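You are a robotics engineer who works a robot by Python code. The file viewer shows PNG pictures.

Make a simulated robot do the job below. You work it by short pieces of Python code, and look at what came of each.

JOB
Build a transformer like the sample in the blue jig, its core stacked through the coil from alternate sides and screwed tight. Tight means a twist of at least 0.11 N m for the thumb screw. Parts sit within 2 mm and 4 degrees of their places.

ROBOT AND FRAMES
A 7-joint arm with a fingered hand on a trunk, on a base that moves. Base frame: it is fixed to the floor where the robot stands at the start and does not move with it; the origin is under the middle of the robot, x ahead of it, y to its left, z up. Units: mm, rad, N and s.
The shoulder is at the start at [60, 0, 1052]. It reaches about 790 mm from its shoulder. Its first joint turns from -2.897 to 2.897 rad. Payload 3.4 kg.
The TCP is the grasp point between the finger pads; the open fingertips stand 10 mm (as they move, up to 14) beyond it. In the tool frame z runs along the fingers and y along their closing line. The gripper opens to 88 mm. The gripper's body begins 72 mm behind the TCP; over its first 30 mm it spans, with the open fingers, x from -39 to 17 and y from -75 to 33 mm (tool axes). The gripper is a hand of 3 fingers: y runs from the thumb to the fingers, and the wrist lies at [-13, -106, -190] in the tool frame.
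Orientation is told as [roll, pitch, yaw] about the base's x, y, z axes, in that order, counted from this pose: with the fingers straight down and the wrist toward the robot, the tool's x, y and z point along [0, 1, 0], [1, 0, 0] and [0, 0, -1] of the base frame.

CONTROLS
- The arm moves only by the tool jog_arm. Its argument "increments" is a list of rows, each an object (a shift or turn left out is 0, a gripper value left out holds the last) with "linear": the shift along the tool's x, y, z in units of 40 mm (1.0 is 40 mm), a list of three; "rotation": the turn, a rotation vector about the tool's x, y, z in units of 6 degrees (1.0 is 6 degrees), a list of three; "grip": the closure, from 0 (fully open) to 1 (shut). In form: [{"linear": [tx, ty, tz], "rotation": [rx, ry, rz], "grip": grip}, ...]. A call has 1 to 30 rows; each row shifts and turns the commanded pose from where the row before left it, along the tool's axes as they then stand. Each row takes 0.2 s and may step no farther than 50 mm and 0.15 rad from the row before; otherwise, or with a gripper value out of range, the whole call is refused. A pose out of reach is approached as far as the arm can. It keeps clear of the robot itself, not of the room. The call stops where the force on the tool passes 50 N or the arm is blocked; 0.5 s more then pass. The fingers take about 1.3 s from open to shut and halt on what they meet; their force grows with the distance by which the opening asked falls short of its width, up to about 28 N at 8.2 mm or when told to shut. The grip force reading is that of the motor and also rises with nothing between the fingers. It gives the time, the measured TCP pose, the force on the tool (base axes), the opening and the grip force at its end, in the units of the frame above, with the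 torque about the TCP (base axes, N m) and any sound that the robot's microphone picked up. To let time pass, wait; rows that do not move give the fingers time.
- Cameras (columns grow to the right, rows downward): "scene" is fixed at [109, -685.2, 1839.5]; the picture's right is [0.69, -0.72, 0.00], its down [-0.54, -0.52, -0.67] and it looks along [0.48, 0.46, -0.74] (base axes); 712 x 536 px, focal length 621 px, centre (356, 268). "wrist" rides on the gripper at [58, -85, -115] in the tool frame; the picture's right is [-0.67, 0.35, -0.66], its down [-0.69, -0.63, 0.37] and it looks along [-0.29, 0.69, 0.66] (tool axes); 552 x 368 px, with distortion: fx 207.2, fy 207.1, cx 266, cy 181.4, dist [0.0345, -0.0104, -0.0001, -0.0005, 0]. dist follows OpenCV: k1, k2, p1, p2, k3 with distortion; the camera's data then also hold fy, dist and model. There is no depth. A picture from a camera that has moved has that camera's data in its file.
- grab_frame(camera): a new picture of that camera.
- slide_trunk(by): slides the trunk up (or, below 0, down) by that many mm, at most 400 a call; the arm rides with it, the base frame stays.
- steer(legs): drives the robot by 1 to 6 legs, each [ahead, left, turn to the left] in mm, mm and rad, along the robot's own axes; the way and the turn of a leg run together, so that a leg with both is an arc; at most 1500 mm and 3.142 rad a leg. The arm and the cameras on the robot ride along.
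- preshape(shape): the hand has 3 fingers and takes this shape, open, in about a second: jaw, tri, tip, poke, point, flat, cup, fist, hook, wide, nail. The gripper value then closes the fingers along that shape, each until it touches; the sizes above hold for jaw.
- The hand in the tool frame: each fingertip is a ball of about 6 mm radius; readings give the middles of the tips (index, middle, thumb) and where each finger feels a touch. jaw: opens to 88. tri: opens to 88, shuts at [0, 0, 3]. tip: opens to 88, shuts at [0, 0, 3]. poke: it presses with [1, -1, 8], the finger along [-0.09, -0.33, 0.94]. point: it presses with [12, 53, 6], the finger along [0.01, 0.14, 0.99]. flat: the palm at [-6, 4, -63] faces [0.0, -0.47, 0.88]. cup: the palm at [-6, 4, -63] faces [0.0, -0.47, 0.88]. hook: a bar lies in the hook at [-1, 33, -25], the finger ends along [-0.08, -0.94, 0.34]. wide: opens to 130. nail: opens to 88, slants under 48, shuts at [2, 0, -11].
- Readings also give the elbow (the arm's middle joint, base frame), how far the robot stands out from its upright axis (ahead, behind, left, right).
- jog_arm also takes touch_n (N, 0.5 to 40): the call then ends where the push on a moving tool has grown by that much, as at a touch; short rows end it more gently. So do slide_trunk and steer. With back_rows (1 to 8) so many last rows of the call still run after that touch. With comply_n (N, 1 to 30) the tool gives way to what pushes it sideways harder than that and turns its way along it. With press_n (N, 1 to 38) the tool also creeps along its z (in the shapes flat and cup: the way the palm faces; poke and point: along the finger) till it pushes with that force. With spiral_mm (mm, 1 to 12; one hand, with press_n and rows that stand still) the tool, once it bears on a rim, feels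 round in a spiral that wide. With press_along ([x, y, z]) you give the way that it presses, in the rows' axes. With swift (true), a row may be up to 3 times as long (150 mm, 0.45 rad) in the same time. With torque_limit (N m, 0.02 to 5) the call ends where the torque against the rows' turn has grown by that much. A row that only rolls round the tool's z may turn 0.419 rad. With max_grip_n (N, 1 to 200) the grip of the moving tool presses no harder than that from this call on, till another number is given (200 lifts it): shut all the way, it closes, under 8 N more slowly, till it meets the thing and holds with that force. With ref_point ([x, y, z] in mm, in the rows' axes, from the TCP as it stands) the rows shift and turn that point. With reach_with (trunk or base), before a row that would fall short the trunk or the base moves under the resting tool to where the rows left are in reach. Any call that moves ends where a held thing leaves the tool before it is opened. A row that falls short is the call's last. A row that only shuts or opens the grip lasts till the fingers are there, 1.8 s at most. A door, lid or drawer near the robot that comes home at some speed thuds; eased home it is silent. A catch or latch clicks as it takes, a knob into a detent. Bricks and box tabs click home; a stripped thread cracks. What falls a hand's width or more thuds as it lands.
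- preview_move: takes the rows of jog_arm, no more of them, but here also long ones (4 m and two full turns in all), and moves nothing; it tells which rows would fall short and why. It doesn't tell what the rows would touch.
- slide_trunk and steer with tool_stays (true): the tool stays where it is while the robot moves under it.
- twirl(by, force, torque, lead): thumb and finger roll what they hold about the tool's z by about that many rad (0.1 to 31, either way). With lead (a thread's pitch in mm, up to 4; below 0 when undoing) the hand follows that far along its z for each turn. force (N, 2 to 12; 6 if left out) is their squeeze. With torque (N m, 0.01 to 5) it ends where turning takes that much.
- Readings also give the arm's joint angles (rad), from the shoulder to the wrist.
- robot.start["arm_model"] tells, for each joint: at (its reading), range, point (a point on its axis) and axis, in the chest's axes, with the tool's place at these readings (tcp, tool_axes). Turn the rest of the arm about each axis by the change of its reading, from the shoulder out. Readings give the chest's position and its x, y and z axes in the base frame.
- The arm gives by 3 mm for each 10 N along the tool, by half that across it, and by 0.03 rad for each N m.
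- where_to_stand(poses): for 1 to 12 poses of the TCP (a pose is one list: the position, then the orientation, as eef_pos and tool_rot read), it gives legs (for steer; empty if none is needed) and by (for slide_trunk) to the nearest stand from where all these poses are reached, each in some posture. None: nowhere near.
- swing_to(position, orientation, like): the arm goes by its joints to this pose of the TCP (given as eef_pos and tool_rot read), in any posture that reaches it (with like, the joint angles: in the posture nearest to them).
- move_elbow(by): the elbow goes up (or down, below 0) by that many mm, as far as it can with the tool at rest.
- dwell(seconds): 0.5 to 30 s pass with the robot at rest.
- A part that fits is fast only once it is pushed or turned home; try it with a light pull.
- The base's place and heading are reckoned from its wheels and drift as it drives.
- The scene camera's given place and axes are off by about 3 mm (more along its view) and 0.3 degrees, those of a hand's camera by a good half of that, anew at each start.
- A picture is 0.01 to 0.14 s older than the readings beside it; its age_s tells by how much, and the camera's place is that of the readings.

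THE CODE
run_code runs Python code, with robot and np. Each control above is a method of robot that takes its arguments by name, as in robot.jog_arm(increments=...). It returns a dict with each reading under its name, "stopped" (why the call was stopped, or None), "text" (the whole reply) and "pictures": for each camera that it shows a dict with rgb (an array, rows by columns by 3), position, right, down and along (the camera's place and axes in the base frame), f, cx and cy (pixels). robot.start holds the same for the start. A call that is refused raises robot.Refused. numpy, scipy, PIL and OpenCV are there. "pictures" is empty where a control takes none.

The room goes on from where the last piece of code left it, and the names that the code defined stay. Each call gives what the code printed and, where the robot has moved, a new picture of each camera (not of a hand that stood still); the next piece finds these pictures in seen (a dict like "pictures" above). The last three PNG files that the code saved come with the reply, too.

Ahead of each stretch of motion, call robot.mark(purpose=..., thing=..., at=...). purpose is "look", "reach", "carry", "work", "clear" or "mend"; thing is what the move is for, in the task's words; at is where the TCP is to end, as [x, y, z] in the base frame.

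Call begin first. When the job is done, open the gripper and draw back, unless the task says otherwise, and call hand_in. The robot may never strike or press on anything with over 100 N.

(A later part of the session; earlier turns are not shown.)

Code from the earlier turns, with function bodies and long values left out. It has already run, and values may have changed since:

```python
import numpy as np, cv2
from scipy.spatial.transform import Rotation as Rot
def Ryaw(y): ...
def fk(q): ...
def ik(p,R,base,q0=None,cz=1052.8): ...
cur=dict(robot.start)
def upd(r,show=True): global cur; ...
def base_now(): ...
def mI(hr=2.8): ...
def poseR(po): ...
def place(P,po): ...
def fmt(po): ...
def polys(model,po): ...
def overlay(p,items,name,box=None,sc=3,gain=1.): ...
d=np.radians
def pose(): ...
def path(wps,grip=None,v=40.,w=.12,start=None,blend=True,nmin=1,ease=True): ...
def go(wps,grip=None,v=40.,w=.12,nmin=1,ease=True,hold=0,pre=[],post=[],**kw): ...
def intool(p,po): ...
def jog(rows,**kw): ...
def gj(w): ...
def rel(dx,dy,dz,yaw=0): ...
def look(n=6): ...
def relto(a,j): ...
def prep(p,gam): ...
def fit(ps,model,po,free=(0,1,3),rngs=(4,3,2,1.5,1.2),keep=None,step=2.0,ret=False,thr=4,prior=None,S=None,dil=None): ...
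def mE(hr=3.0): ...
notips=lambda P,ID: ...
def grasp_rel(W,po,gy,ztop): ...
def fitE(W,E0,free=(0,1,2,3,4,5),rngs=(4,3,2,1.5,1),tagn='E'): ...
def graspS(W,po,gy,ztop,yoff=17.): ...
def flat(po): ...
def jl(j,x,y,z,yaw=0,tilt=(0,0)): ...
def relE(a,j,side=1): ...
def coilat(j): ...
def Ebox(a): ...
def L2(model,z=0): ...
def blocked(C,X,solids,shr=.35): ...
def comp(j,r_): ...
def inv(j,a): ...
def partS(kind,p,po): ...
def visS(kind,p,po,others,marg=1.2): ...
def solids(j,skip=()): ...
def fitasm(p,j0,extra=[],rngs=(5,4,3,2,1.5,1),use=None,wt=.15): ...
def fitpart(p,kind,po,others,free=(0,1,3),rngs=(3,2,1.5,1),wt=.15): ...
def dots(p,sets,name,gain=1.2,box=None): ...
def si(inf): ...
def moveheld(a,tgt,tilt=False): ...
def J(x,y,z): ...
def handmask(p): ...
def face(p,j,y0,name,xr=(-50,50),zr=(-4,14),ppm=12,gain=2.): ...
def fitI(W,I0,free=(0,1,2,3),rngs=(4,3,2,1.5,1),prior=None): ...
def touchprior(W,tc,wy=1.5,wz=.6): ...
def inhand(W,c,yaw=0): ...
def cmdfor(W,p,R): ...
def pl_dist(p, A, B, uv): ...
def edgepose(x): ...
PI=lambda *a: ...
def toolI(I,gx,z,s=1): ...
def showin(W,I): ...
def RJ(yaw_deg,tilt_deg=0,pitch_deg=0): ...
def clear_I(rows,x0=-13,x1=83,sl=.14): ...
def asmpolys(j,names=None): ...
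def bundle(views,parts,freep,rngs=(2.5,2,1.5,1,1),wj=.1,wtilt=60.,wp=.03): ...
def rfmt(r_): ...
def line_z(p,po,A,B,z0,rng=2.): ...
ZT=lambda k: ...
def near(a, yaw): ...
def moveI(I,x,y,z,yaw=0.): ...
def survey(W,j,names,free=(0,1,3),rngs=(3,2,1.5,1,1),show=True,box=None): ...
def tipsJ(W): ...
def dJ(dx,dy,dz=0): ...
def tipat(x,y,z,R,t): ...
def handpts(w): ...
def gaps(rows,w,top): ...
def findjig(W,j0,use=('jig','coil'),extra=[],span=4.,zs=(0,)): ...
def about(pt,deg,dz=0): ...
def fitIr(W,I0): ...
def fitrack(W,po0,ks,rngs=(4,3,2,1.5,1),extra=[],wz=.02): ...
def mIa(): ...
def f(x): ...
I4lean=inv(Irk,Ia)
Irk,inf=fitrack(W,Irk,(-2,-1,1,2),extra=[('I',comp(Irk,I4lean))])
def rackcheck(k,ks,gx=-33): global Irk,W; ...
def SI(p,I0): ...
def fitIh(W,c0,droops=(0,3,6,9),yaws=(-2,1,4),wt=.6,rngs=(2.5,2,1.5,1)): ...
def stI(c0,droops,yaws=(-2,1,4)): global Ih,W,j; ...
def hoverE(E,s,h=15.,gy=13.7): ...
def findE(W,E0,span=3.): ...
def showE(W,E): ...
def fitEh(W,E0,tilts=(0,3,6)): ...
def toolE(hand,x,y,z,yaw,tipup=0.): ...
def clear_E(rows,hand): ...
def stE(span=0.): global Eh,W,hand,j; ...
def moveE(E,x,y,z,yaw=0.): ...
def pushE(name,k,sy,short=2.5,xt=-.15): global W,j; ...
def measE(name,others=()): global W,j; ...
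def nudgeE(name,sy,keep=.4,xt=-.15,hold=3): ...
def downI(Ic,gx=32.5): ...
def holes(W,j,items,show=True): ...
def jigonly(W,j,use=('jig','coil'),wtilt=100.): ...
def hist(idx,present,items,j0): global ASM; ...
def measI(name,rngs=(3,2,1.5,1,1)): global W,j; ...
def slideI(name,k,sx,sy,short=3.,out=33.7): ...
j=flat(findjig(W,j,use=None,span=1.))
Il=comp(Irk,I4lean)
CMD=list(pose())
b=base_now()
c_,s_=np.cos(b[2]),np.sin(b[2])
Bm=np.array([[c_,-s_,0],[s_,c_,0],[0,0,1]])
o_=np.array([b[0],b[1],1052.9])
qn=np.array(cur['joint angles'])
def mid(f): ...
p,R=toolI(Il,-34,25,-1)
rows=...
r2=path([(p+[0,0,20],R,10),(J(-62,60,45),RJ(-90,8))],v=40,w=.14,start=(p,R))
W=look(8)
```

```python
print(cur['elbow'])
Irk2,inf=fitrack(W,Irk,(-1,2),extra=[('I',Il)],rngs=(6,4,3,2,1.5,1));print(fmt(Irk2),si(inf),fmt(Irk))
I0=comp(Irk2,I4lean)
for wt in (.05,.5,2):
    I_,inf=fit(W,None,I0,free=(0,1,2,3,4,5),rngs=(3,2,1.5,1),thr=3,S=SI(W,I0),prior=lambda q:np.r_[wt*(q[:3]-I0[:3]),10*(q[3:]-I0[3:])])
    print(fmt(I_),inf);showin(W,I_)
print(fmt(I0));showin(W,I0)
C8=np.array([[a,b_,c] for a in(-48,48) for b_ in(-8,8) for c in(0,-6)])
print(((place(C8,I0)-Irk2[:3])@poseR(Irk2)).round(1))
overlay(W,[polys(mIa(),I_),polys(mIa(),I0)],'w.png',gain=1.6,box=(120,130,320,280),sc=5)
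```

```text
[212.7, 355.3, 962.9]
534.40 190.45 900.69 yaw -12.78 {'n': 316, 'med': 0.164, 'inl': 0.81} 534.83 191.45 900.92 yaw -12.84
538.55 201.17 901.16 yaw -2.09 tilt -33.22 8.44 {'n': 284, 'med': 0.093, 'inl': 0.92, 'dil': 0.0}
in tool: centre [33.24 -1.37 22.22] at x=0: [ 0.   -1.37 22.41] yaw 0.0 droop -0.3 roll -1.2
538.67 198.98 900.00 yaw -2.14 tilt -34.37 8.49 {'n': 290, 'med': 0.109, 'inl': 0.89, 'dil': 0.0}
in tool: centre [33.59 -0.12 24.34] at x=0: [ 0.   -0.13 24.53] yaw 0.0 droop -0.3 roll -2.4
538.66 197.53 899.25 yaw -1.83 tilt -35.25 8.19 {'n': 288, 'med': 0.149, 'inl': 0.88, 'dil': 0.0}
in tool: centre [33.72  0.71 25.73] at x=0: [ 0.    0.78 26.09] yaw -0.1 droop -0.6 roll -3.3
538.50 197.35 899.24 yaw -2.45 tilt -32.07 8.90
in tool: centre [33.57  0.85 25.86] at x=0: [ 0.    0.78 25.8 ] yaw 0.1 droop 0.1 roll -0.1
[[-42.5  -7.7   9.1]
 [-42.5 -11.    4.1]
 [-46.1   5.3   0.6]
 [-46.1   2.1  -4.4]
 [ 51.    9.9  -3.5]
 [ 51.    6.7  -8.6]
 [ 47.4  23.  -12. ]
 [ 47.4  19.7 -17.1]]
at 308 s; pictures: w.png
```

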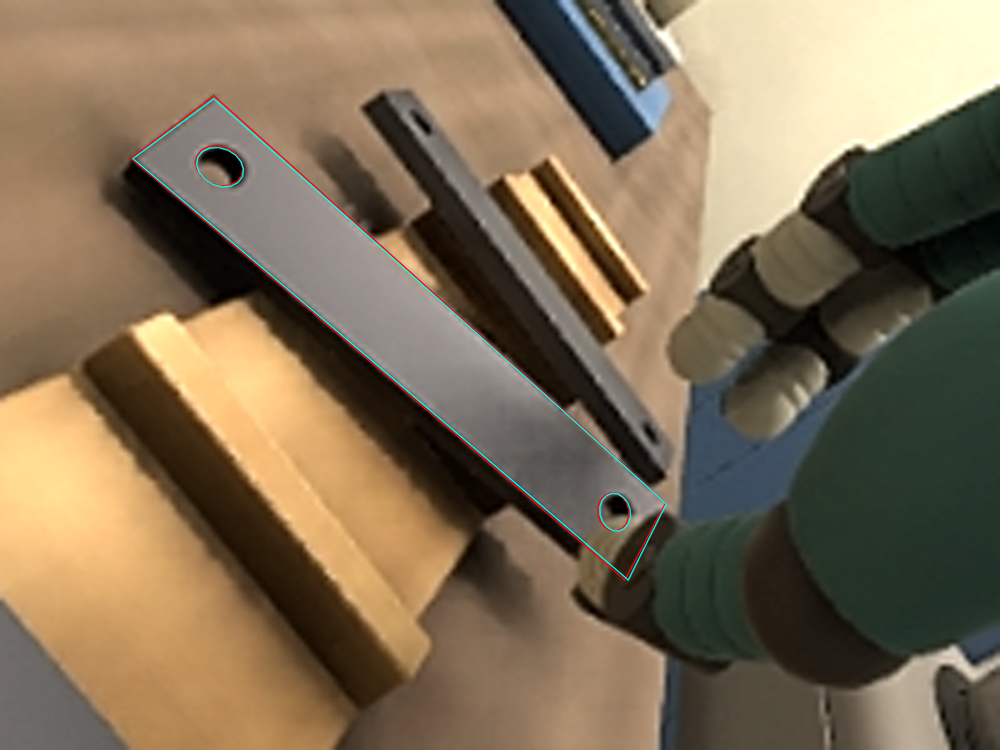

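```python
Irk=Irk2;Il=I0
c,Rr=intool(W,Il)
go([(*rel(c[0]-34.5,.5,25.6-10),3),rel(c[0]-34.5,.5,25.6-.4)],grip=gj(22.3),v=5,touch_n=3,hold=2)
W=look(8);prep(W,.7);print(cur.get('touch'))
Irk2,inf=fitrack(W,Irk,(-1,2),extra=[('I',Il)],rngs=(6,4,3,2,1.5,1));print(fmt(Irk2),si(inf))
I0=comp(Irk2,I4lean);showin(W,I0)
for wt in (.05,.5,2):
    I_,inf=fit(W,None,I0,free=(0,1,2,3,4,5),rngs=(3,2,1.5,1),thr=3,S=SI(W,I0),prior=lambda q:np.r_[wt*(q[:3]-I0[:3]),10*(q[3:]-I0[3:])])
    print(fmt(I_),inf);showin(W,I_)
overlay(W,[polys(mIa(),I_),polys(mIa(),I0)],'w.png',gain=1.6,box=(100,110,320,280),sc=5)
```

```text
t 308.9 stop None p [506.1, 203.9, 913.2] rot [-0.156, -0.558, -1.521] F [0.4, 0.6, 0.0] T [0.03, 0.03, -0.01] w 23.0 ff 0.1
   meas-cmd [1.76 4.78 9.02] [ 0.08 -0.02  0.23] rows 9 q [-1.97, 2.032, -1.742, 1.887, 0.714, 1.801, 1.206]
None
533.96 195.70 902.18 yaw -12.69 {'n': 152, 'med': 0.216, 'inl': 0.78}
in tool: centre [33.74 -3.36 -3.3 ] at x=0: [ 0.   -3.4  -3.35] yaw 0.1 droop 0.1 roll -0.1
536.83 212.70 904.00 yaw -3.23 tilt -30.99 9.50 {'n': 142, 'med': 0.083, 'inl': 0.75, 'dil': 0.0}
in tool: centre [ 31.78 -10.23 -11.22] at x=0: [  0.   -10.57 -11.61] yaw 0.6 droop 0.7 roll 1.0
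537.89 203.94 899.47 yaw -2.01 tilt -33.92 8.38 {'n': 168, 'med': 0.114, 'inl': 0.81, 'dil': 0.0}
in tool: centre [33.71 -5.16 -2.93] at x=0: [ 0.   -5.15 -2.72] yaw -0.0 droop -0.4 roll -1.9
537.87 203.36 899.28 yaw -2.54 tilt -32.75 8.98 {'n': 159, 'med': 0.178, 'inl': 0.8, 'dil': 0.0}
in tool: centre [33.73 -4.77 -2.45] at x=0: [ 0.   -4.89 -2.56] yaw 0.2 droop 0.2 roll -0.8
at 309 s; pictures: scene, wrist, w.png
```

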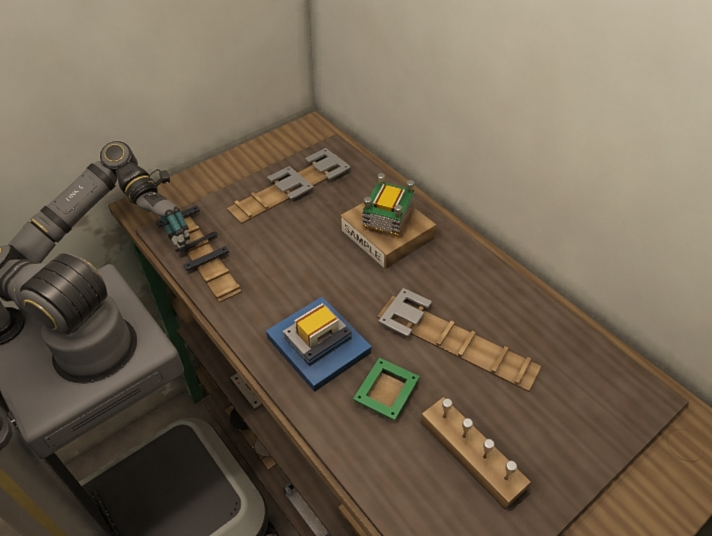

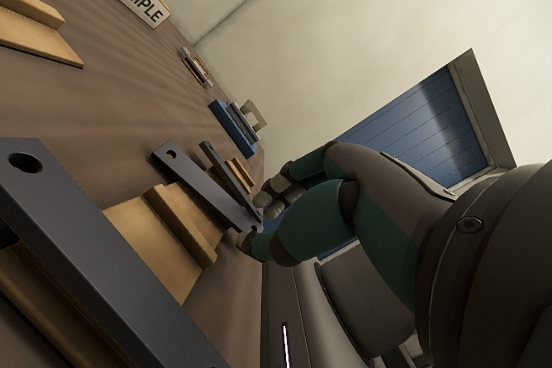

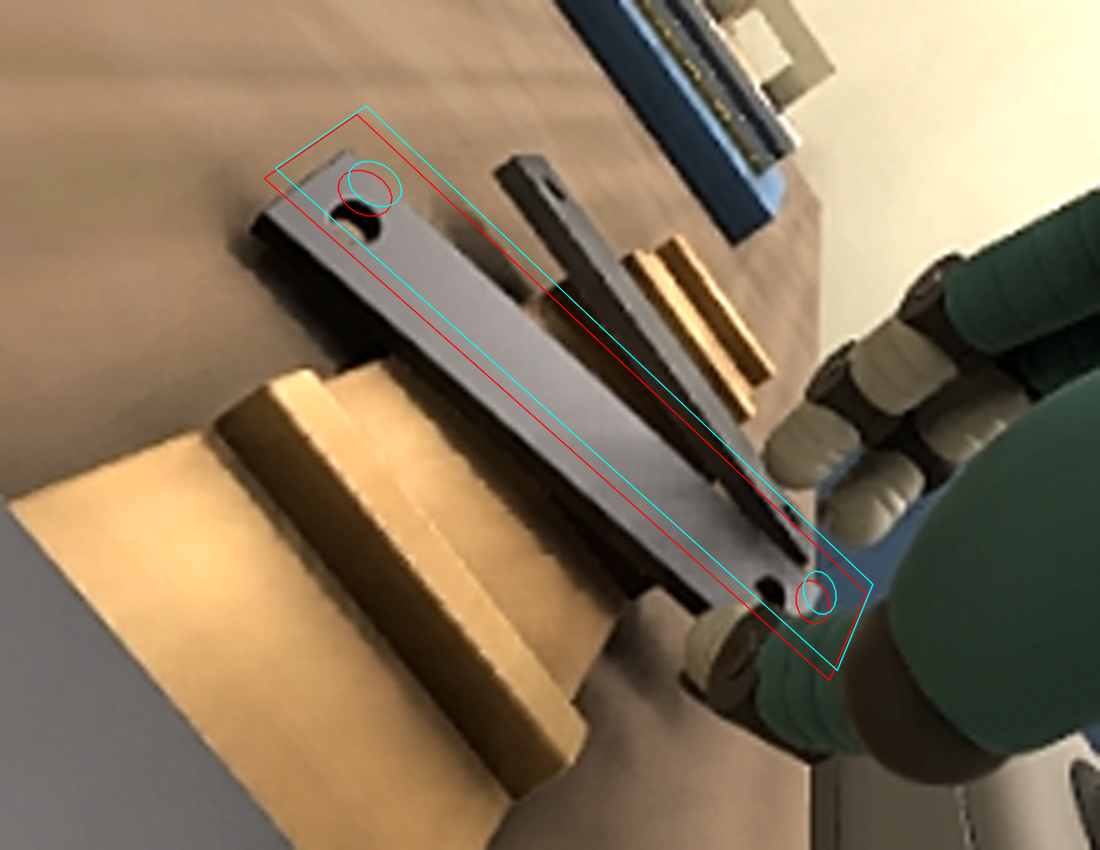

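```python
print(cur['text'][:300])
robot.mark(purpose='mend',thing='I lamination',at=[float(a) for a in pose()[0]])
upd(robot.move_elbow(by=200));CMD=list(pose());print(cur['joint angles'],cur['elbow'])
W=look(8);prep(W,.7);print(cur.get('touch'))
Irk2,inf=fitrack(W,Irk,(-1,2),extra=[('I',Il)],rngs=(6,4,3,2,1.5,1));print(fmt(Irk2),si(inf))
I0=comp(Irk2,I4lean);showin(W,I0)
for wt in (.05,.5,2):
    I_,inf=fit(W,None,I0,free=(0,1,2,3,4,5),rngs=(3,2,1.5,1),thr=3,S=SI(W,I0),prior=lambda q:np.r_[wt*(q[:3]-I0[:3]),10*(q[3:]-I0[3:])])
    print(fmt(I_),inf);showin(W,I_)
overlay(W,[polys(mIa(),I_),polys(mIa(),I0)],'w.png',gain=1.6,box=(100,110,320,280),sc=5)
```

```text
time_s: 308.9
eef_pos: [506.1, 203.9, 913.2]
tool_rot: [-0.156, -0.558, -1.521]
ft_force: [0.4, 0.6, 0.0]
wrist_torque: [0.03, 0.03, -0.01]
gripper_width: 23.0
finger_force: 0.1
shape: jaw
fingertips: [[5.2, 17.1, 2.8], [-9.2, 16.7, 3.4], [-0.5, -17.7, 2.4]]
joint angles: [-1.97, 2.032, -1.742, 1.88
t 309.4 stop None p [506.1, 204.1, 913.2] rot [-0.155, -0.557, -1.522] F [0.9, -0.2, -0.1] T [0.01, -0.02, -0.01] w 23.0 ff 0.1
[-1.97, 2.032, -1.742, 1.887, 0.714, 1.801, 1.206] [212.4, 345.8, 943.7]
None
533.67 189.22 900.75 yaw -12.76 {'n': 284, 'med': 0.148, 'inl': 0.76}
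in tool: centre [33.47  0.74 11.81] at x=0: [ 0.    0.67 11.73] yaw 0.1 droop 0.1 roll -0.1
537.37 199.37 900.86 yaw -3.13 tilt -33.58 9.44 {'n': 281, 'med': 0.083, 'inl': 0.91, 'dil': 0.0}
in tool: centre [32.76 -1.21  8.84] at x=0: [ 0.   -1.51  8.54] yaw 0.5 droop 0.5 roll -1.7
537.54 197.19 899.82 yaw -3.03 tilt -34.78 9.36 {'n': 283, 'med': 0.107, 'inl': 0.9, 'dil': 0.0}
in tool: centre [33.13  0.1  10.84] at x=0: [ 0.   -0.17 10.61] yaw 0.5 droop 0.4 roll -2.8
537.68 196.22 899.36 yaw -3.67 tilt -35.43 9.99 {'n': 288, 'med': 0.101, 'inl': 0.9, 'dil': 0.0}
in tool: centre [33.36  0.69 11.72] at x=0: [ 0.    0.24 11.22] yaw 0.8 droop 0.9 roll -3.5
at 309 s; pictures: scene, wrist, w.png
```

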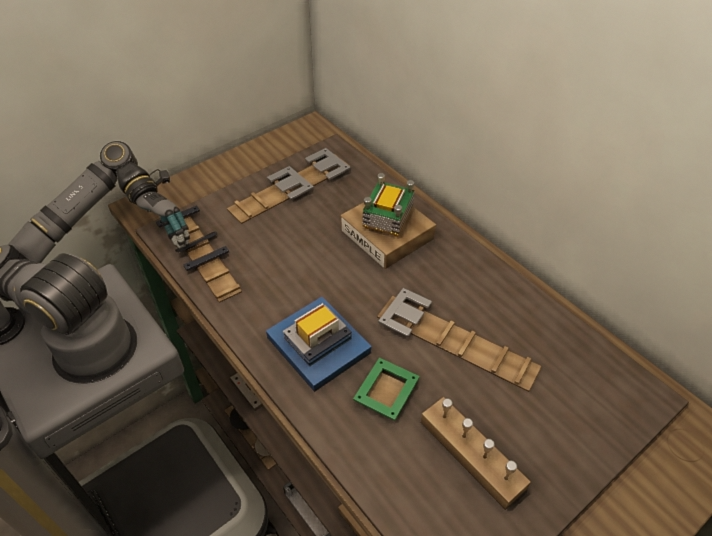

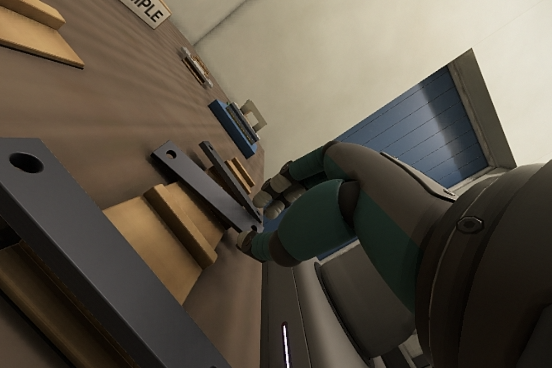

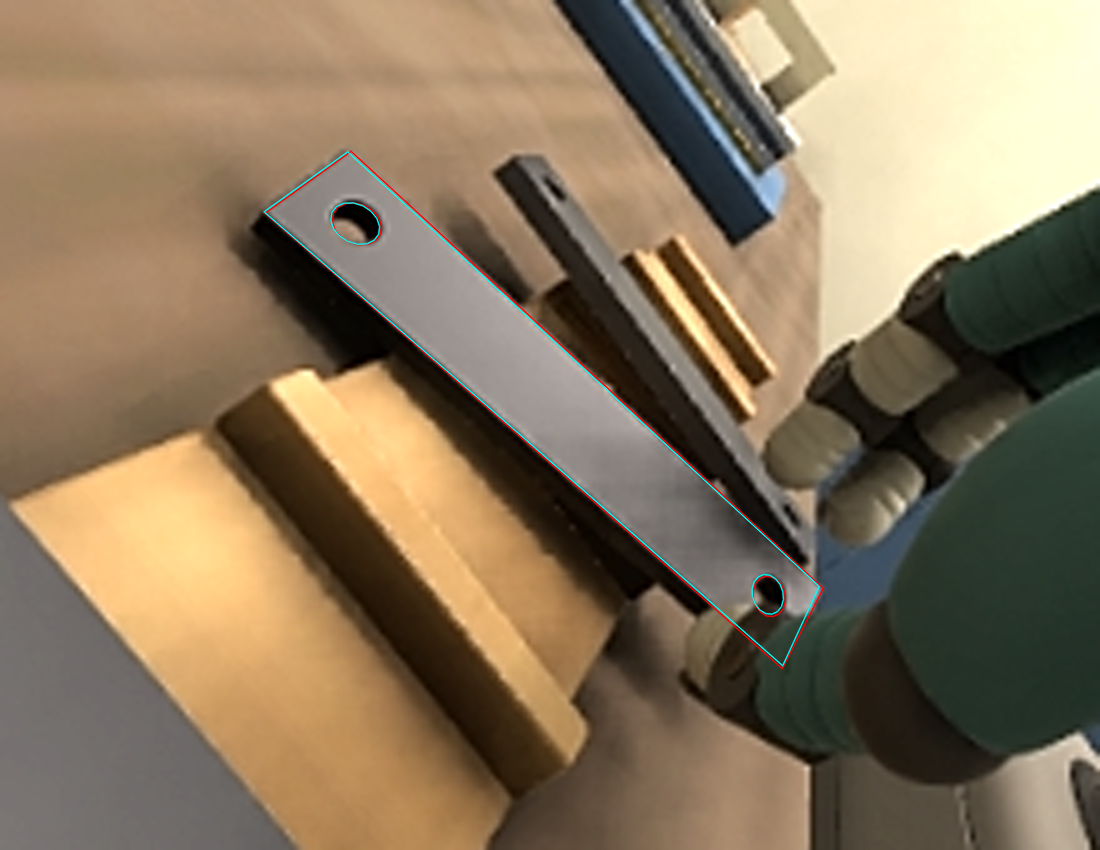

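```python
print(cur['text'])
rows=path([rel(-1,.4,11.2)],v=5,start=tuple(CMD));print(robot.preview_move(increments=rows)['text'])
qn=np.array(cur['joint angles']);q=qn.copy()
for i in range(12):
    q,e=ik(CMD[0],CMD[1],b,q+np.array([0,-.15,0,0,0,0,0]));print(q.round(2),(Bm@fk(q)[2]+o_).round())
```

```text
time_s: 309.4
eef_pos: [506.1, 204.1, 913.2]
tool_rot: [-0.155, -0.557, -1.522]
ft_force: [0.9, -0.2, -0.1]
wrist_torque: [0.01, -0.02, -0.01]
gripper_width: 23.0
finger_force: 0.1
shape: jaw
fingertips: [[5.2, 17.1, 2.8], [-9.2, 16.7, 3.4], [-0.5, -17.7, 2.4]]
joint angles: [-1.97, 2.032, -1.742, 1.887, 0.714, 1.801, 1.206]
elbow: [212.4, 345.8, 943.7]
out of reach, approached as far as the arm can: row 1
trunk travel left (down, up): [-525.0, 65.0]
robot x, y, heading: [186.7, 114.6, -0.126]
stands out: [376.0, 249.0, 365.0, 265.0]
chest position: [186.4, 116.4, 1053.2]
chest axes: [[0.9926, -0.1217, 0.0004], [0.1217, 0.9926, -0.0006], [-0.0003, 0.0007, 1.0]]
would fall short: row 2, 3 (row 2: the arm would meet the robot's body; short by 4.0 mm and 0.0 rad; another posture of the arm reaches the last pose; with reach_with the robot looks for a place from which the rows are in reach)
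fingertips at the last pose, as now bent (base frame): [[509.0, 182.0, 910.0], [495.0, 182.0, 912.0], [503.0, 212.0, 893.0]]
[-1.98  1.97 -1.71  1.89  0.68  1.76  1.24] [211. 352. 954.]
[-1.99  1.92 -1.67  1.89  0.64  1.73  1.28] [208. 356. 967.]
[-1.99  1.86 -1.64  1.89  0.6   1.7   1.32] [205. 360. 981.]
[-2.    1.8  -1.6   1.89  0.56  1.68  1.36] [203. 364. 994.]
[-2.    1.74 -1.57  1.89  0.52  1.65  1.41] [ 202.  366. 1008.]
[-1.99  1.68 -1.53  1.89  0.48  1.63  1.45] [ 202.  368. 1022.]
[-1.99  1.62 -1.5   1.89  0.43  1.61  1.5 ] [ 203.  369. 1036.]
[-1.99  1.57 -1.47  1.89  0.39  1.59  1.54] [ 204.  370. 1049.]
[-1.98  1.51 -1.44  1.89  0.35  1.57  1.59] [ 205.  370. 1063.]
[-1.97  1.46 -1.4   1.89  0.31  1.55  1.63] [ 207.  370. 1076.]
[-1.96  1.4  -1.37  1.89  0.26  1.54  1.67] [ 210.  368. 1089.]
[-1.95  1.35 -1.34  1.89  0.22  1.53  1.72] [ 213.  367. 1101.]
at 309 s; pictures: scene, wrist
```

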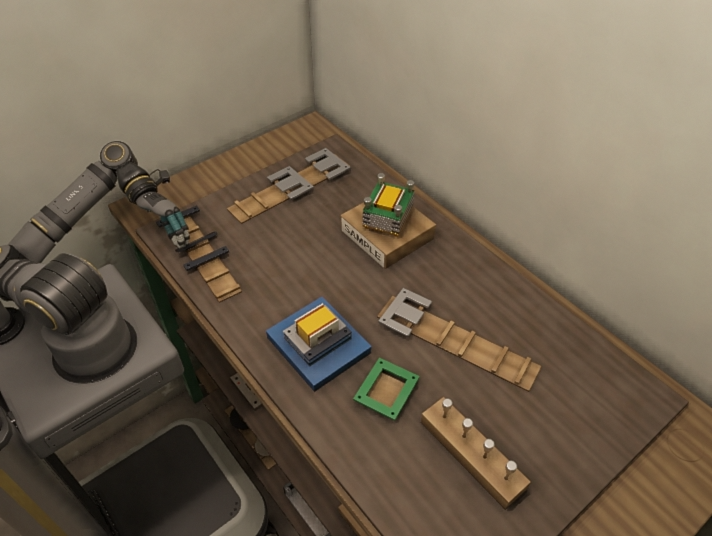

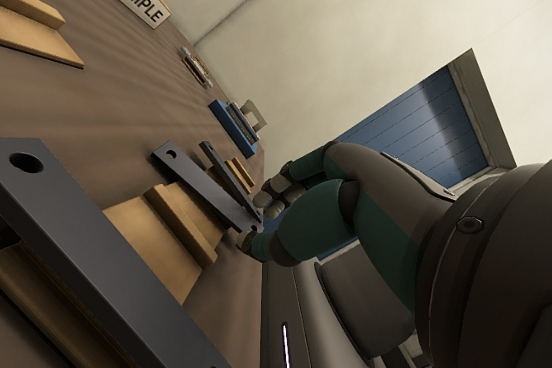

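```python
upd(robot.slide_trunk(by=-40,tool_stays=True));CMD=list(pose());print(cur['joint angles'],cur['elbow'],cur['chest position'],cur.get('touch'))
def leanfit():
    global W,Irk2,I0
    W=look(8);prep(W,.7)
    Irk2,inf=fitrack(W,Irk2,(-1,2),extra=[('I',Il)],rngs=(6,4,3,2,1.5,1));print(fmt(Irk2),si(inf))
    I0=comp(Irk2,I4lean);showin(W,I0)
    for wt in (.05,.5,2):
        I_,inf=fit(W,None,I0,free=(0,1,2,3,4,5),rngs=(3,2,1.5,1),thr=3,S=SI(W,I0),prior=lambda q:np.r_[wt*(q[:3]-I0[:3]),10*(q[3:]-I0[3:])])
        print(fmt(I_),inf);showin(W,I_)
    overlay(W,[polys(mIa(),I_),polys(mIa(),I0)],'w.png',gain=1.6,box=(100,110,320,280),sc=5)
leanfit()
rows=path([rel(-1,.4,11.2)],v=5,start=tuple(CMD));print(robot.preview_move(increments=rows)['text'])
```

```text
t 310.8 stop None p [506.7, 205.2, 913.7] rot [-0.155, -0.557, -1.522] F [0.1, 0.6, 0.3] T [-0.01, -0.01, -0.03] w 23.0 ff 0.0
[-1.936, 1.972, -1.833, 1.894, 0.625, 1.796, 1.127] [221.3, 354.9, 922.0] [186.0, 118.3, 1013.2] None
534.32 190.47 900.52 yaw -12.82 {'n': 285, 'med': 0.134, 'inl': 0.78}
in tool: centre [33.62  0.21 12.32] at x=0: [ 0.    0.13 12.24] yaw 0.1 droop 0.1 roll -0.1
537.87 201.67 901.12 yaw -3.25 tilt -32.79 9.52 {'n': 279, 'med': 0.089, 'inl': 0.92, 'dil': 0.0}
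in tool: centre [32.66 -2.37  8.4 ] at x=0: [ 0.   -2.69  8.05] yaw 0.6 droop 0.6 roll -0.9
538.08 198.68 899.68 yaw -3.09 tilt -34.42 9.40 {'n': 284, 'med': 0.112, 'inl': 0.89, 'dil': 0.0}
in tool: centre [33.15 -0.58 11.16] at x=0: [ 0.   -0.85 10.91] yaw 0.5 droop 0.4 roll -2.5
538.25 197.49 899.11 yaw -3.69 tilt -35.14 9.99 {'n': 287, 'med': 0.127, 'inl': 0.89, 'dil': 0.0}
in tool: centre [33.43  0.13 12.25] at x=0: [ 0.   -0.31 11.75] yaw 0.8 droop 0.9 roll -3.3
every row is in reach
fingertips at the last pose, as now bent (base frame): [[509.0, 183.0, 909.0], [495.0, 183.0, 911.0], [502.0, 213.0, 892.0]]
at 311 s; pictures: scene, wrist, w.png
```

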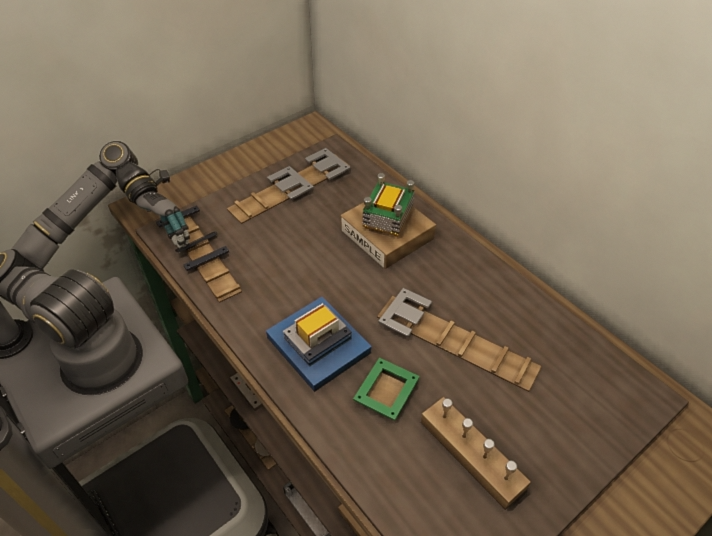

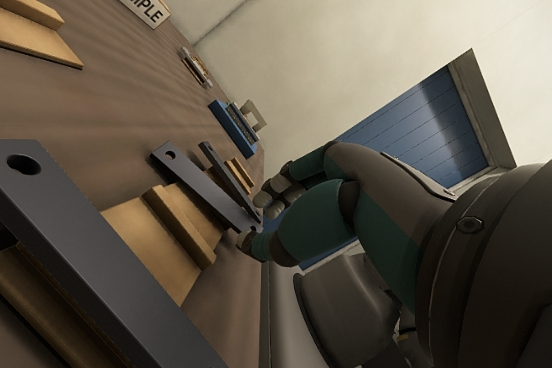

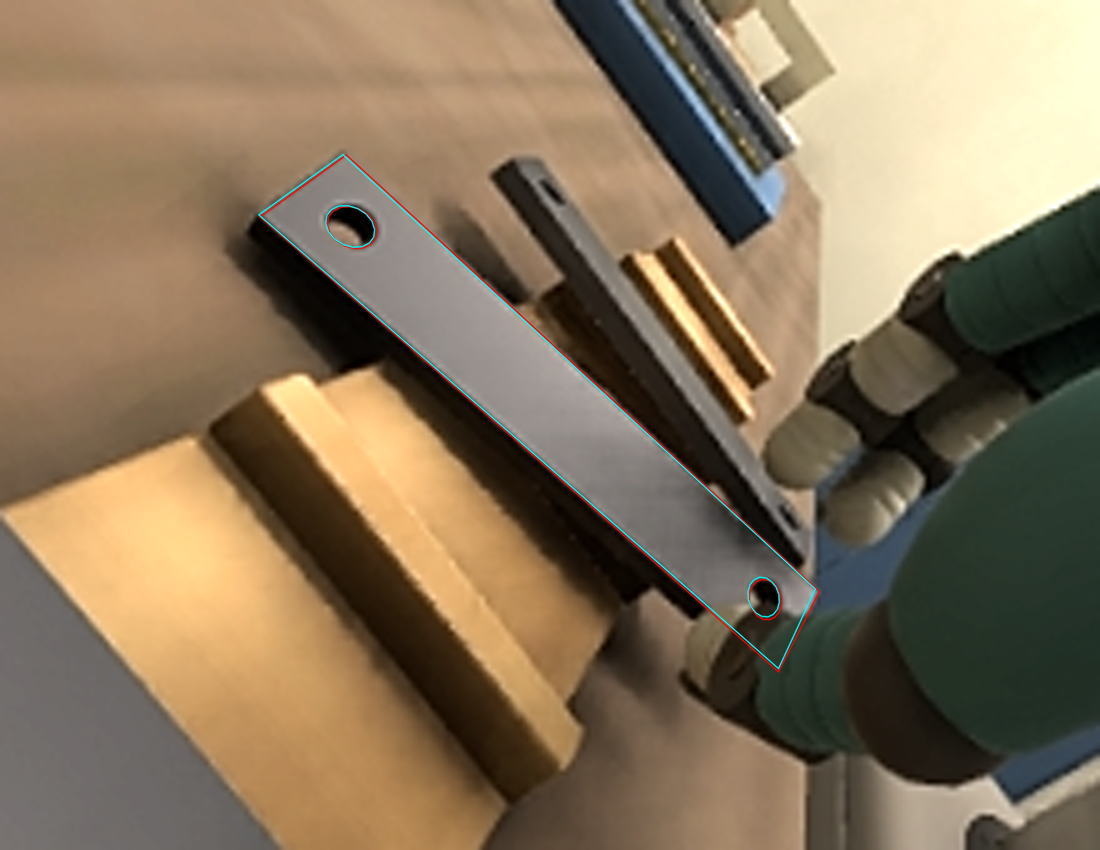

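```python
robot.mark(purpose='reach',thing='I lamination',at=[float(a) for a in rel(-.8,0,11.6)[0]])
go([rel(-.8,-.1,11.6)],v=5,touch_n=3,hold=2)
leanfit();print(cur.get('touch'))
```

```text
t 312.1 stop None p [503.8, 200.1, 902.6] rot [-0.155, -0.557, -1.522] F [0.5, 0.1, 0.2] T [0.02, -0.01, 0.03] w 23.0 ff 0.1
   meas-cmd [-0.61  0.93 -1.42] [0. 0. 0.] rows 6 q [-1.955, 1.988, -1.805, 1.922, 0.644, 1.782, 1.138]
533.83 190.20 901.18 yaw -12.87 {'n': 227, 'med': 0.173, 'inl': 0.74}
in tool: centre [33.86  0.85  0.38] at x=0: [0.   0.77 0.27] yaw 0.1 droop 0.2 roll -0.1
537.58 199.90 900.94 yaw -3.30 tilt -33.71 9.54 {'n': 263, 'med': 0.066, 'inl': 0.94, 'dil': 0.0}
in tool: centre [33.24 -0.9  -2.07] at x=0: [ 0.   -1.23 -2.41] yaw 0.6 droop 0.6 roll -1.8
537.67 198.50 900.35 yaw -3.13 tilt -34.39 9.38 {'n': 264, 'med': 0.092, 'inl': 0.92, 'dil': 0.0}
in tool: centre [ 3.346e+01 -2.000e-02 -8.500e-01] at x=0: [ 0.   -0.31 -1.09] yaw 0.5 droop 0.4 roll -2.4
537.84 197.24 899.81 yaw -3.62 tilt -35.10 9.83 {'n': 268, 'med': 0.113, 'inl': 0.9, 'dil': 0.0}
in tool: centre [33.74  0.77  0.25] at x=0: [ 0.    0.34 -0.18] yaw 0.7 droop 0.7 roll -3.2
None
at 312 s; pictures: scene, wrist, w.png
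```

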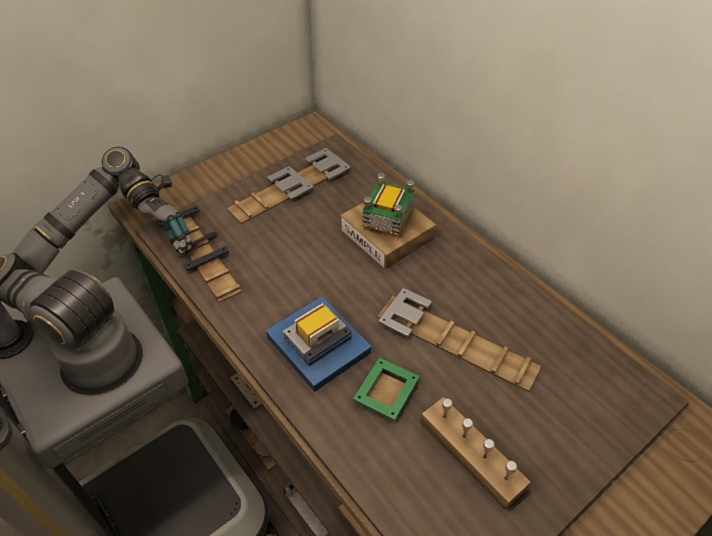

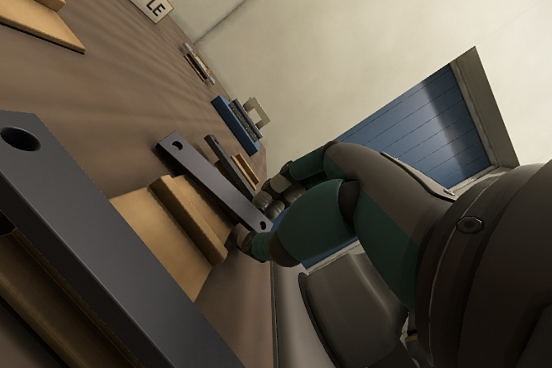

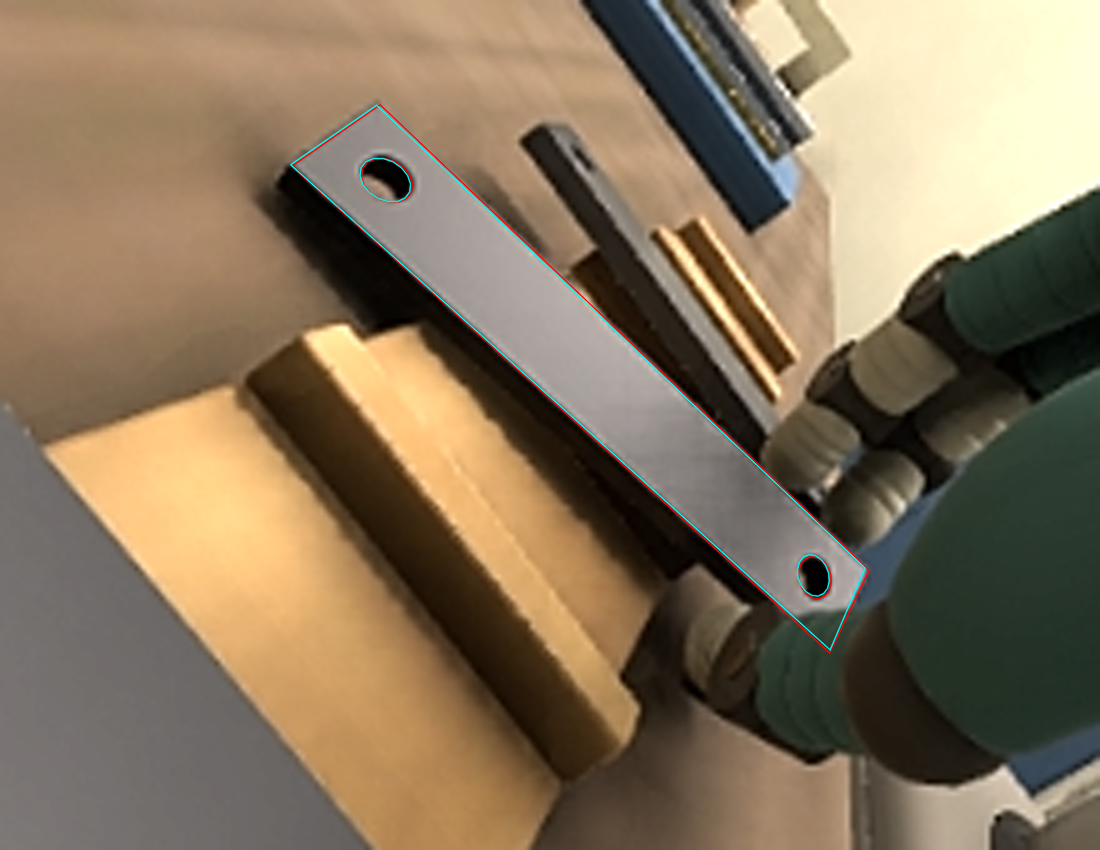

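```python
jog([{'grip':gj(19)},{'grip':gj(15)},{'grip':gj(9)},{}]);print(cur.get('touch'),cur['fingertips'])
W=look(6);prep(W,.7);Ih=fitIh(W,[33.8,.2,0],droops=(-3,0,3),yaws=(-4,-1,2,5))
overlay(W,[polys(mIa(),Ih)],'w.png',gain=1.6,box=(100,110,320,280),sc=5)
```

```text
t 314.0 stop None p [503.8, 200.0, 902.6] rot [-0.155, -0.557, -1.522] F [0.5, 0.3, -0.4] T [0.01, -0.01, 0.0] w 12.9 ff 16.9
   meas-cmd [-0.61  0.83 -1.42] [0. 0. 0.] rows 4 q [-1.955, 1.99, -1.803, 1.922, 0.644, 1.784, 1.138]
[[4.7, 8.4, 2.7], [-9.1, 8.9, 2.4], [0.8, -6.9, 1.2]] [[4.6, 12.2, 3.8], [-8.9, 12.4, 3.2], [0.4, -9.7, 1.2]]
538.34 197.25 901.43 yaw 177.29 tilt -29.60 8.69 {'n': 249, 'med': 0.088, 'inl': 0.96, 'dil': 0.0}
in tool: centre [34.02  1.64 -1.19] at x=0: [ 0.    1.38 -1.23] yaw 0.4 droop 0.1 roll 2.4
at 314 s; pictures: scene, wrist, w.png
```

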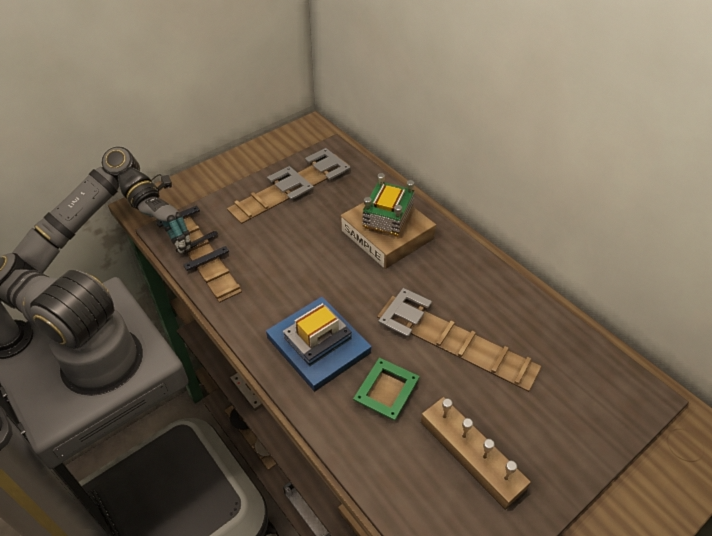

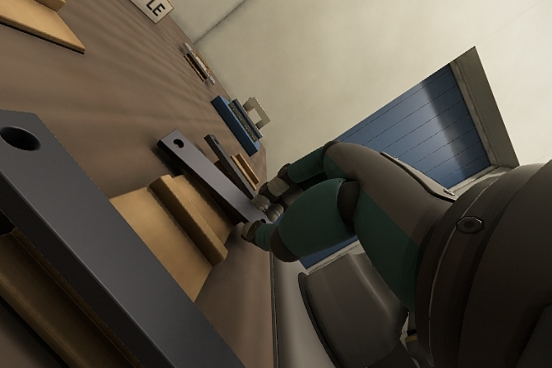

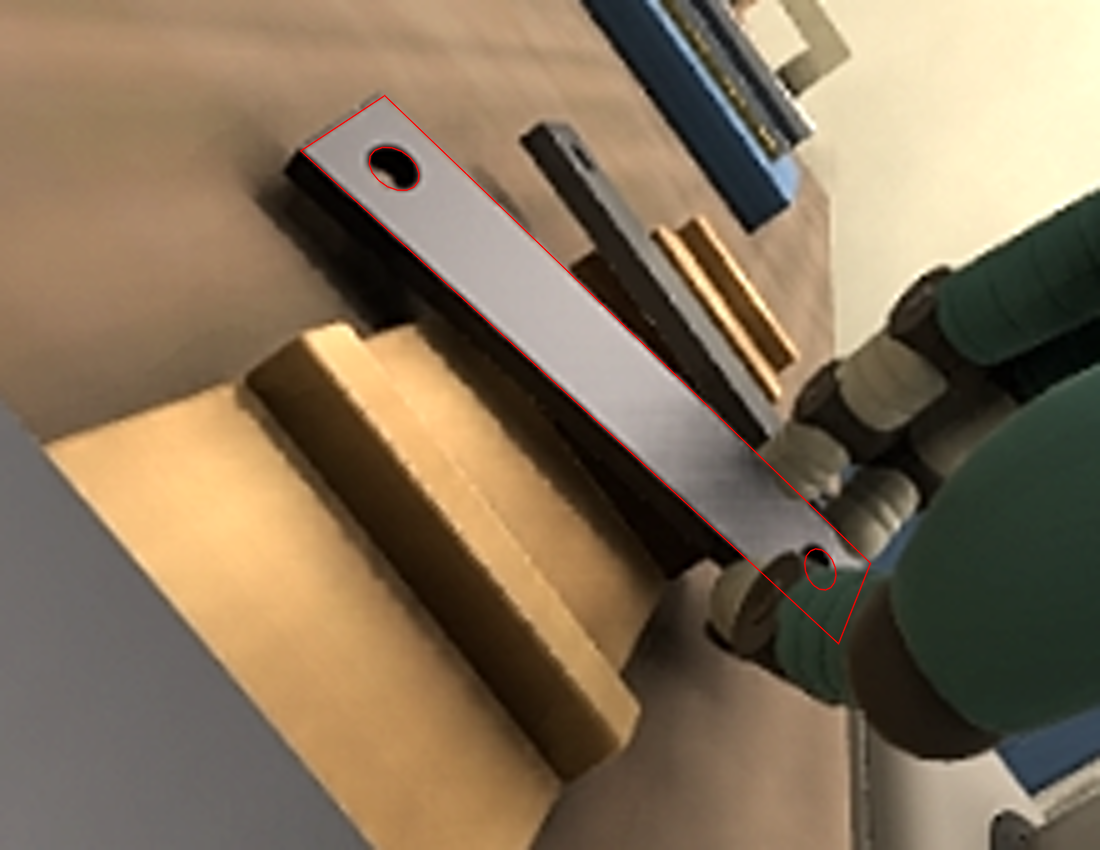

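```python
robot.mark(purpose='carry',thing='I lamination',at=[float(a) for a in J(-61,32.5,ZT(4)+5)])
upd(robot.slide_trunk(by=40));CMD=list(pose());print(cur['joint angles'],cur['elbow'],cur.get('touch'))
W=look(6);prep(W,.7);Ih=fitIh(W,[34,1.4,-.5],droops=(0,3,6),yaws=(-4,-1,2,5))
Rs_=RJ(-90,8);ps=J(-62,54,ZT(4)+20)
rows=path([(np.array([510,110,962.]),Ryaw(d(-96))@Rot.from_euler('yx',[d(3),d(-8)]).as_matrix(),40),(ps+[0,25,6],Rs_,15),(ps,Rs_)],v=32,w=.1,start=tuple(CMD))
r2=path([(J(-62,32,ZT(4)+3),Rs_),(J(-66,50,ZT(4)-4),Rs_),(J(-56,50,ZT(4)-4),Rs_)],v=20,start=(ps,Rs_))
print(len(rows),len(r2),robot.preview_move(increments=rows+r2)['text'][:400]);gaps(rows,13,23)
print(CMD[1].round(2),(Ryaw(d(-96))@Rot.from_euler('yx',[d(3),d(-8)]).as_matrix()).round(2),Rs_.round(2))
```

```text
t 315.2 stop None p [503.6, 198.7, 943.6] rot [-0.155, -0.557, -1.522] F [0.7, -0.4, -0.6] T [0.02, 0.02, 0.0] w 14.1 ff 17.8
[-1.955, 1.991, -1.806, 1.922, 0.646, 1.784, 1.134] [218.2, 350.8, 951.2] [[4.2, 8.5, 3.4], [-9.8, 9.3, 2.2], [-1.3, -7.5, 2.2]]
536.38 198.89 936.97 yaw 181.14 tilt -30.00 12.63 {'n': 248, 'med': 0.062, 'inl': 0.9, 'dil': 0.0}
in tool: centre [33.34 -2.29  1.26] at x=0: [ 0.    0.89 -0.67] yaw -5.4 droop 3.3 roll 2.1
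13 4 every row is in reach
fingertips at the last pose, as now bent (base frame): [[494.0, -131.0, 928.0], [480.0, -131.0, 926.0], [491.0, -109.0, 928.0]]
tcp xyz | gap to coil, stack, jig
[[-80 -77 -73 -70 -66 -65 -65 -65 -65 -65 -65 -63 -62]
 [357 339 321 301 273 242 211 180 148 117  86  65  54]
 [ 41  45  48  52  55  57  56  56  56  55  55  51  49]
 [306 284 262 239 208 176 145 114  85  57  36  24  20]
 [293 271 250 228 198 167 138 110  84  62  41  26  20]
 [264 244 224 202 175 147 121  98  75  55  46  41  39]]
[[ 0.99  0.04 -0.13]
 [-0.03 -0.85 -0.53]
 [-0.13  0.53 -0.84]] [[ 0.99 -0.1   0.04]
 [-0.1  -0.98 -0.14]
 [ 0.05  0.14 -0.99]] [[ 0.98 -0.12  0.14]
 [-0.12 -0.99 -0.02]
 [ 0.14  0.   -0.99]]
at 315 s; pictures: scene, wrist
```

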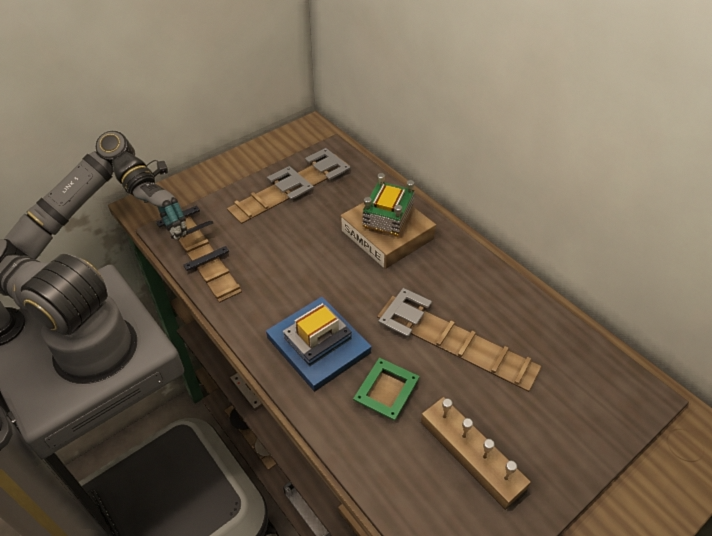

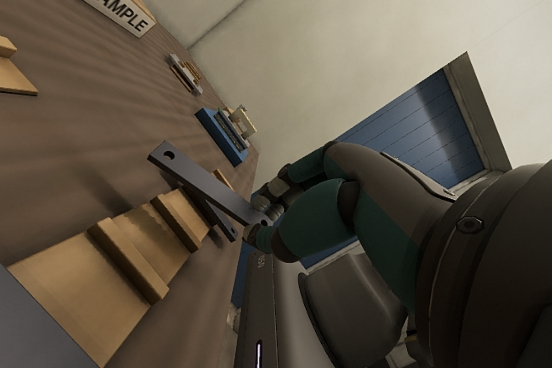

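```python
jog(rows+[{},{}]);print(cur['elbow'])
W=look(6);prep(W,.7);Ih=fitIh(W,[33.5,.9,-.5],droops=(3,6,9,12),yaws=(-11,-7,-3,1,5))
prep(W,1.);j=flat(findjig(W,j,use=None,extra=[('I',Ih)],span=3.));print(relto(Ih,j),tipsJ(W),cur.get('touch'))
overlay(W,[polys(mIa(),Ih),asmpolys(j)],'w.png',gain=1.3)
```

```text
t 318.5 stop None p [483.8, -114.0, 954.4] rot [0.139, -0.003, -1.697] F [-0.8, 0.1, -1.6] T [0.01, 0.05, 0.01] w 14.1 ff 18.3
   meas-cmd [-1.76  0.92  0.59] [-0.17  0.06 -0.23] rows 15 q [-1.185, 1.171, -1.887, 2.47, 1.014, 0.785, 0.333]
[388.7, 298.7, 1160.1]
519.96 -119.02 954.07 yaw 175.41 tilt -0.09 0.13 {'n': 256, 'med': 0.07, 'inl': 0.99, 'dil': 0.0}
in tool: centre [34.34 -0.22  4.52] at x=0: [ 0.    1.34 -0.33] yaw -2.6 droop 8.0 roll 0.4
jig 540.08 -175.24 904.11 yaw -7.06 {'n': 546, 'med': 0.128, 'inl': 0.91}
dx -26.88 dy 53.32 dz 49.96 dyaw 2.47 tilt -0.09 0.13 [[-56.7  40.9  47.2]
 [-70.3  40.2  46.1]
 [-61.3  64.4  48.5]] [[5.2, 9.0, 2.1], [-8.4, 9.2, 1.8], [0.4, -7.3, 1.8]]
at 319 s; pictures: scene, wrist, w.png
```

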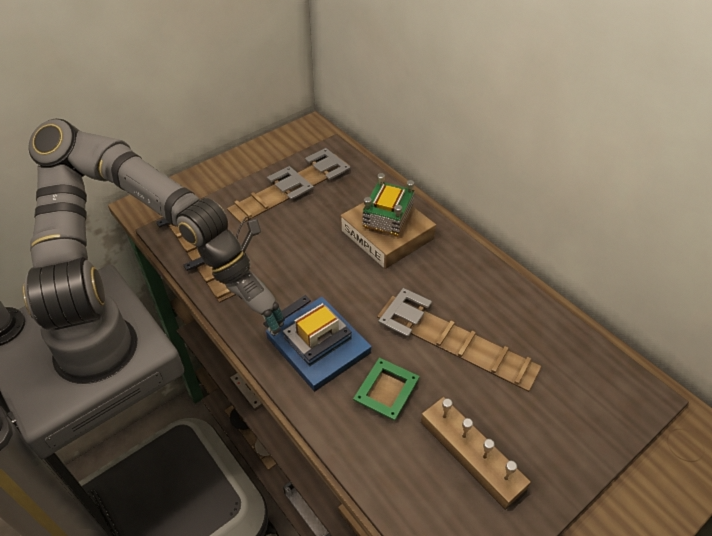

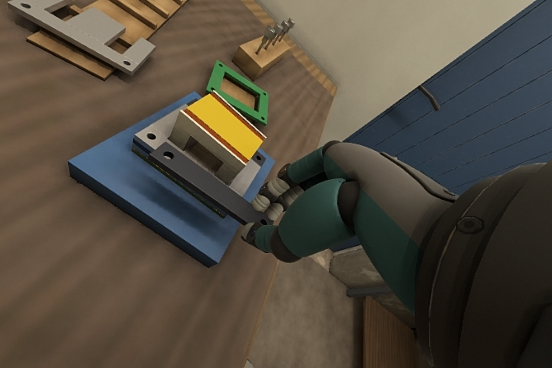

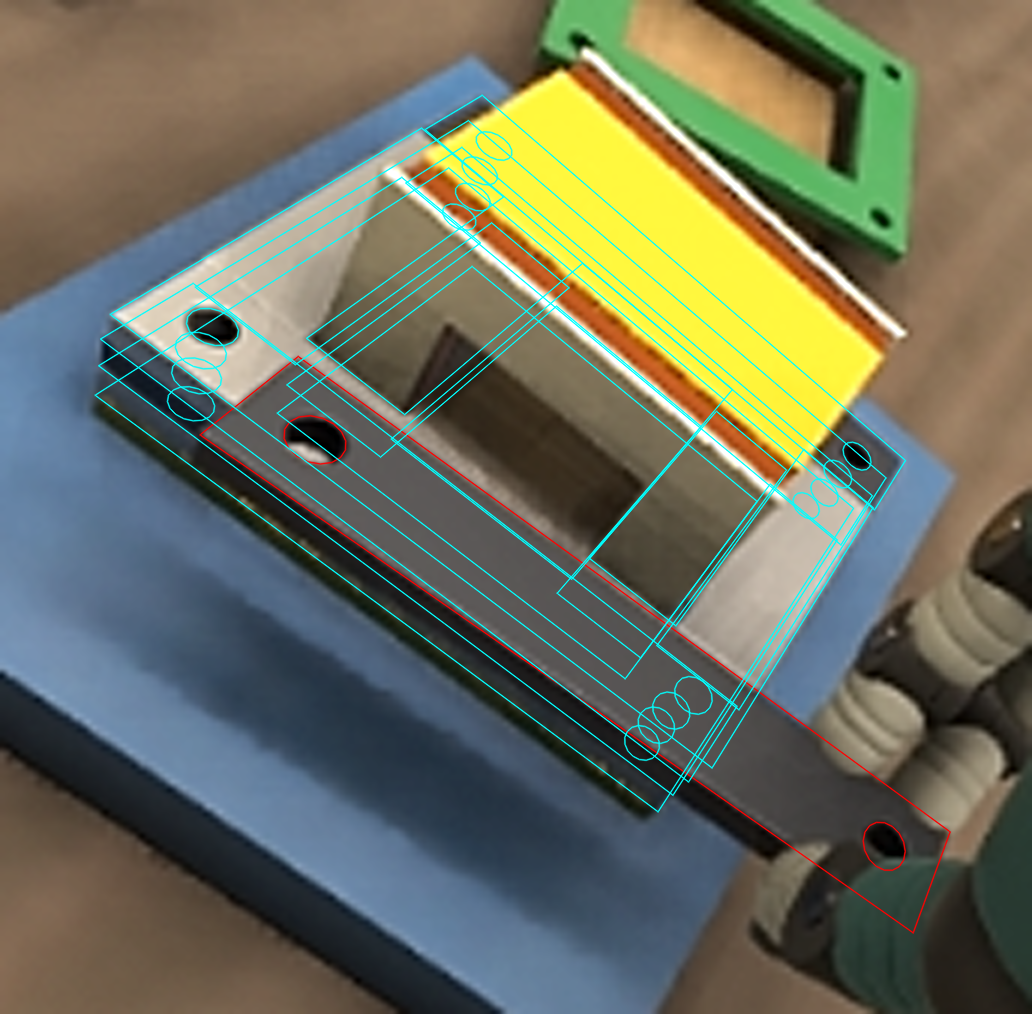

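```python
k=4
go([(*moveI(Ih,-26,36,ZT(k)+9),6),moveI(Ih,-26,33.2,ZT(k)+2.5)],v=9,hold=2)
stI([34.3,1.3,-.3],droops=(7,9,11,13),yaws=(-8,-4,0,4))
```

```text
t 320.5 stop None p [483.1, -132.7, 936.3] rot [0.143, 0.003, -1.739] F [0.1, 1.3, 0.0] T [-0.02, 0.03, 0.03] w 13.6 ff 16.6
   meas-cmd [-1.07  0.82  1.22] [ 0.05 -0.09 -0.17] rows 7 q [-1.082, 1.131, -1.791, 2.449, 1.066, 0.714, 0.325]
518.28 -139.28 934.85 yaw 172.18 tilt 0.90 1.15 {'n': 250, 'med': 0.064, 'inl': 0.88, 'dil': 0.0}
in tool: centre [34.21  0.    5.13] at x=0: [ 0.    1.07 -0.54] yaw -1.8 droop 9.4 roll 0.8
jig 540.31 -174.59 903.96 yaw -7.07 {'n': 509, 'med': 0.146, 'inl': 0.85}
dx -26.21 dy 32.33 dz 30.89 dyaw -0.75 tilt 0.90 1.15 index [-56.5  21.5  28.5] [[4.9, 8.6, 3.2], [-8.8, 8.6, 1.6], [1.0, -6.8, 1.5]]
at 321 s; pictures: scene, wrist, w.png
```

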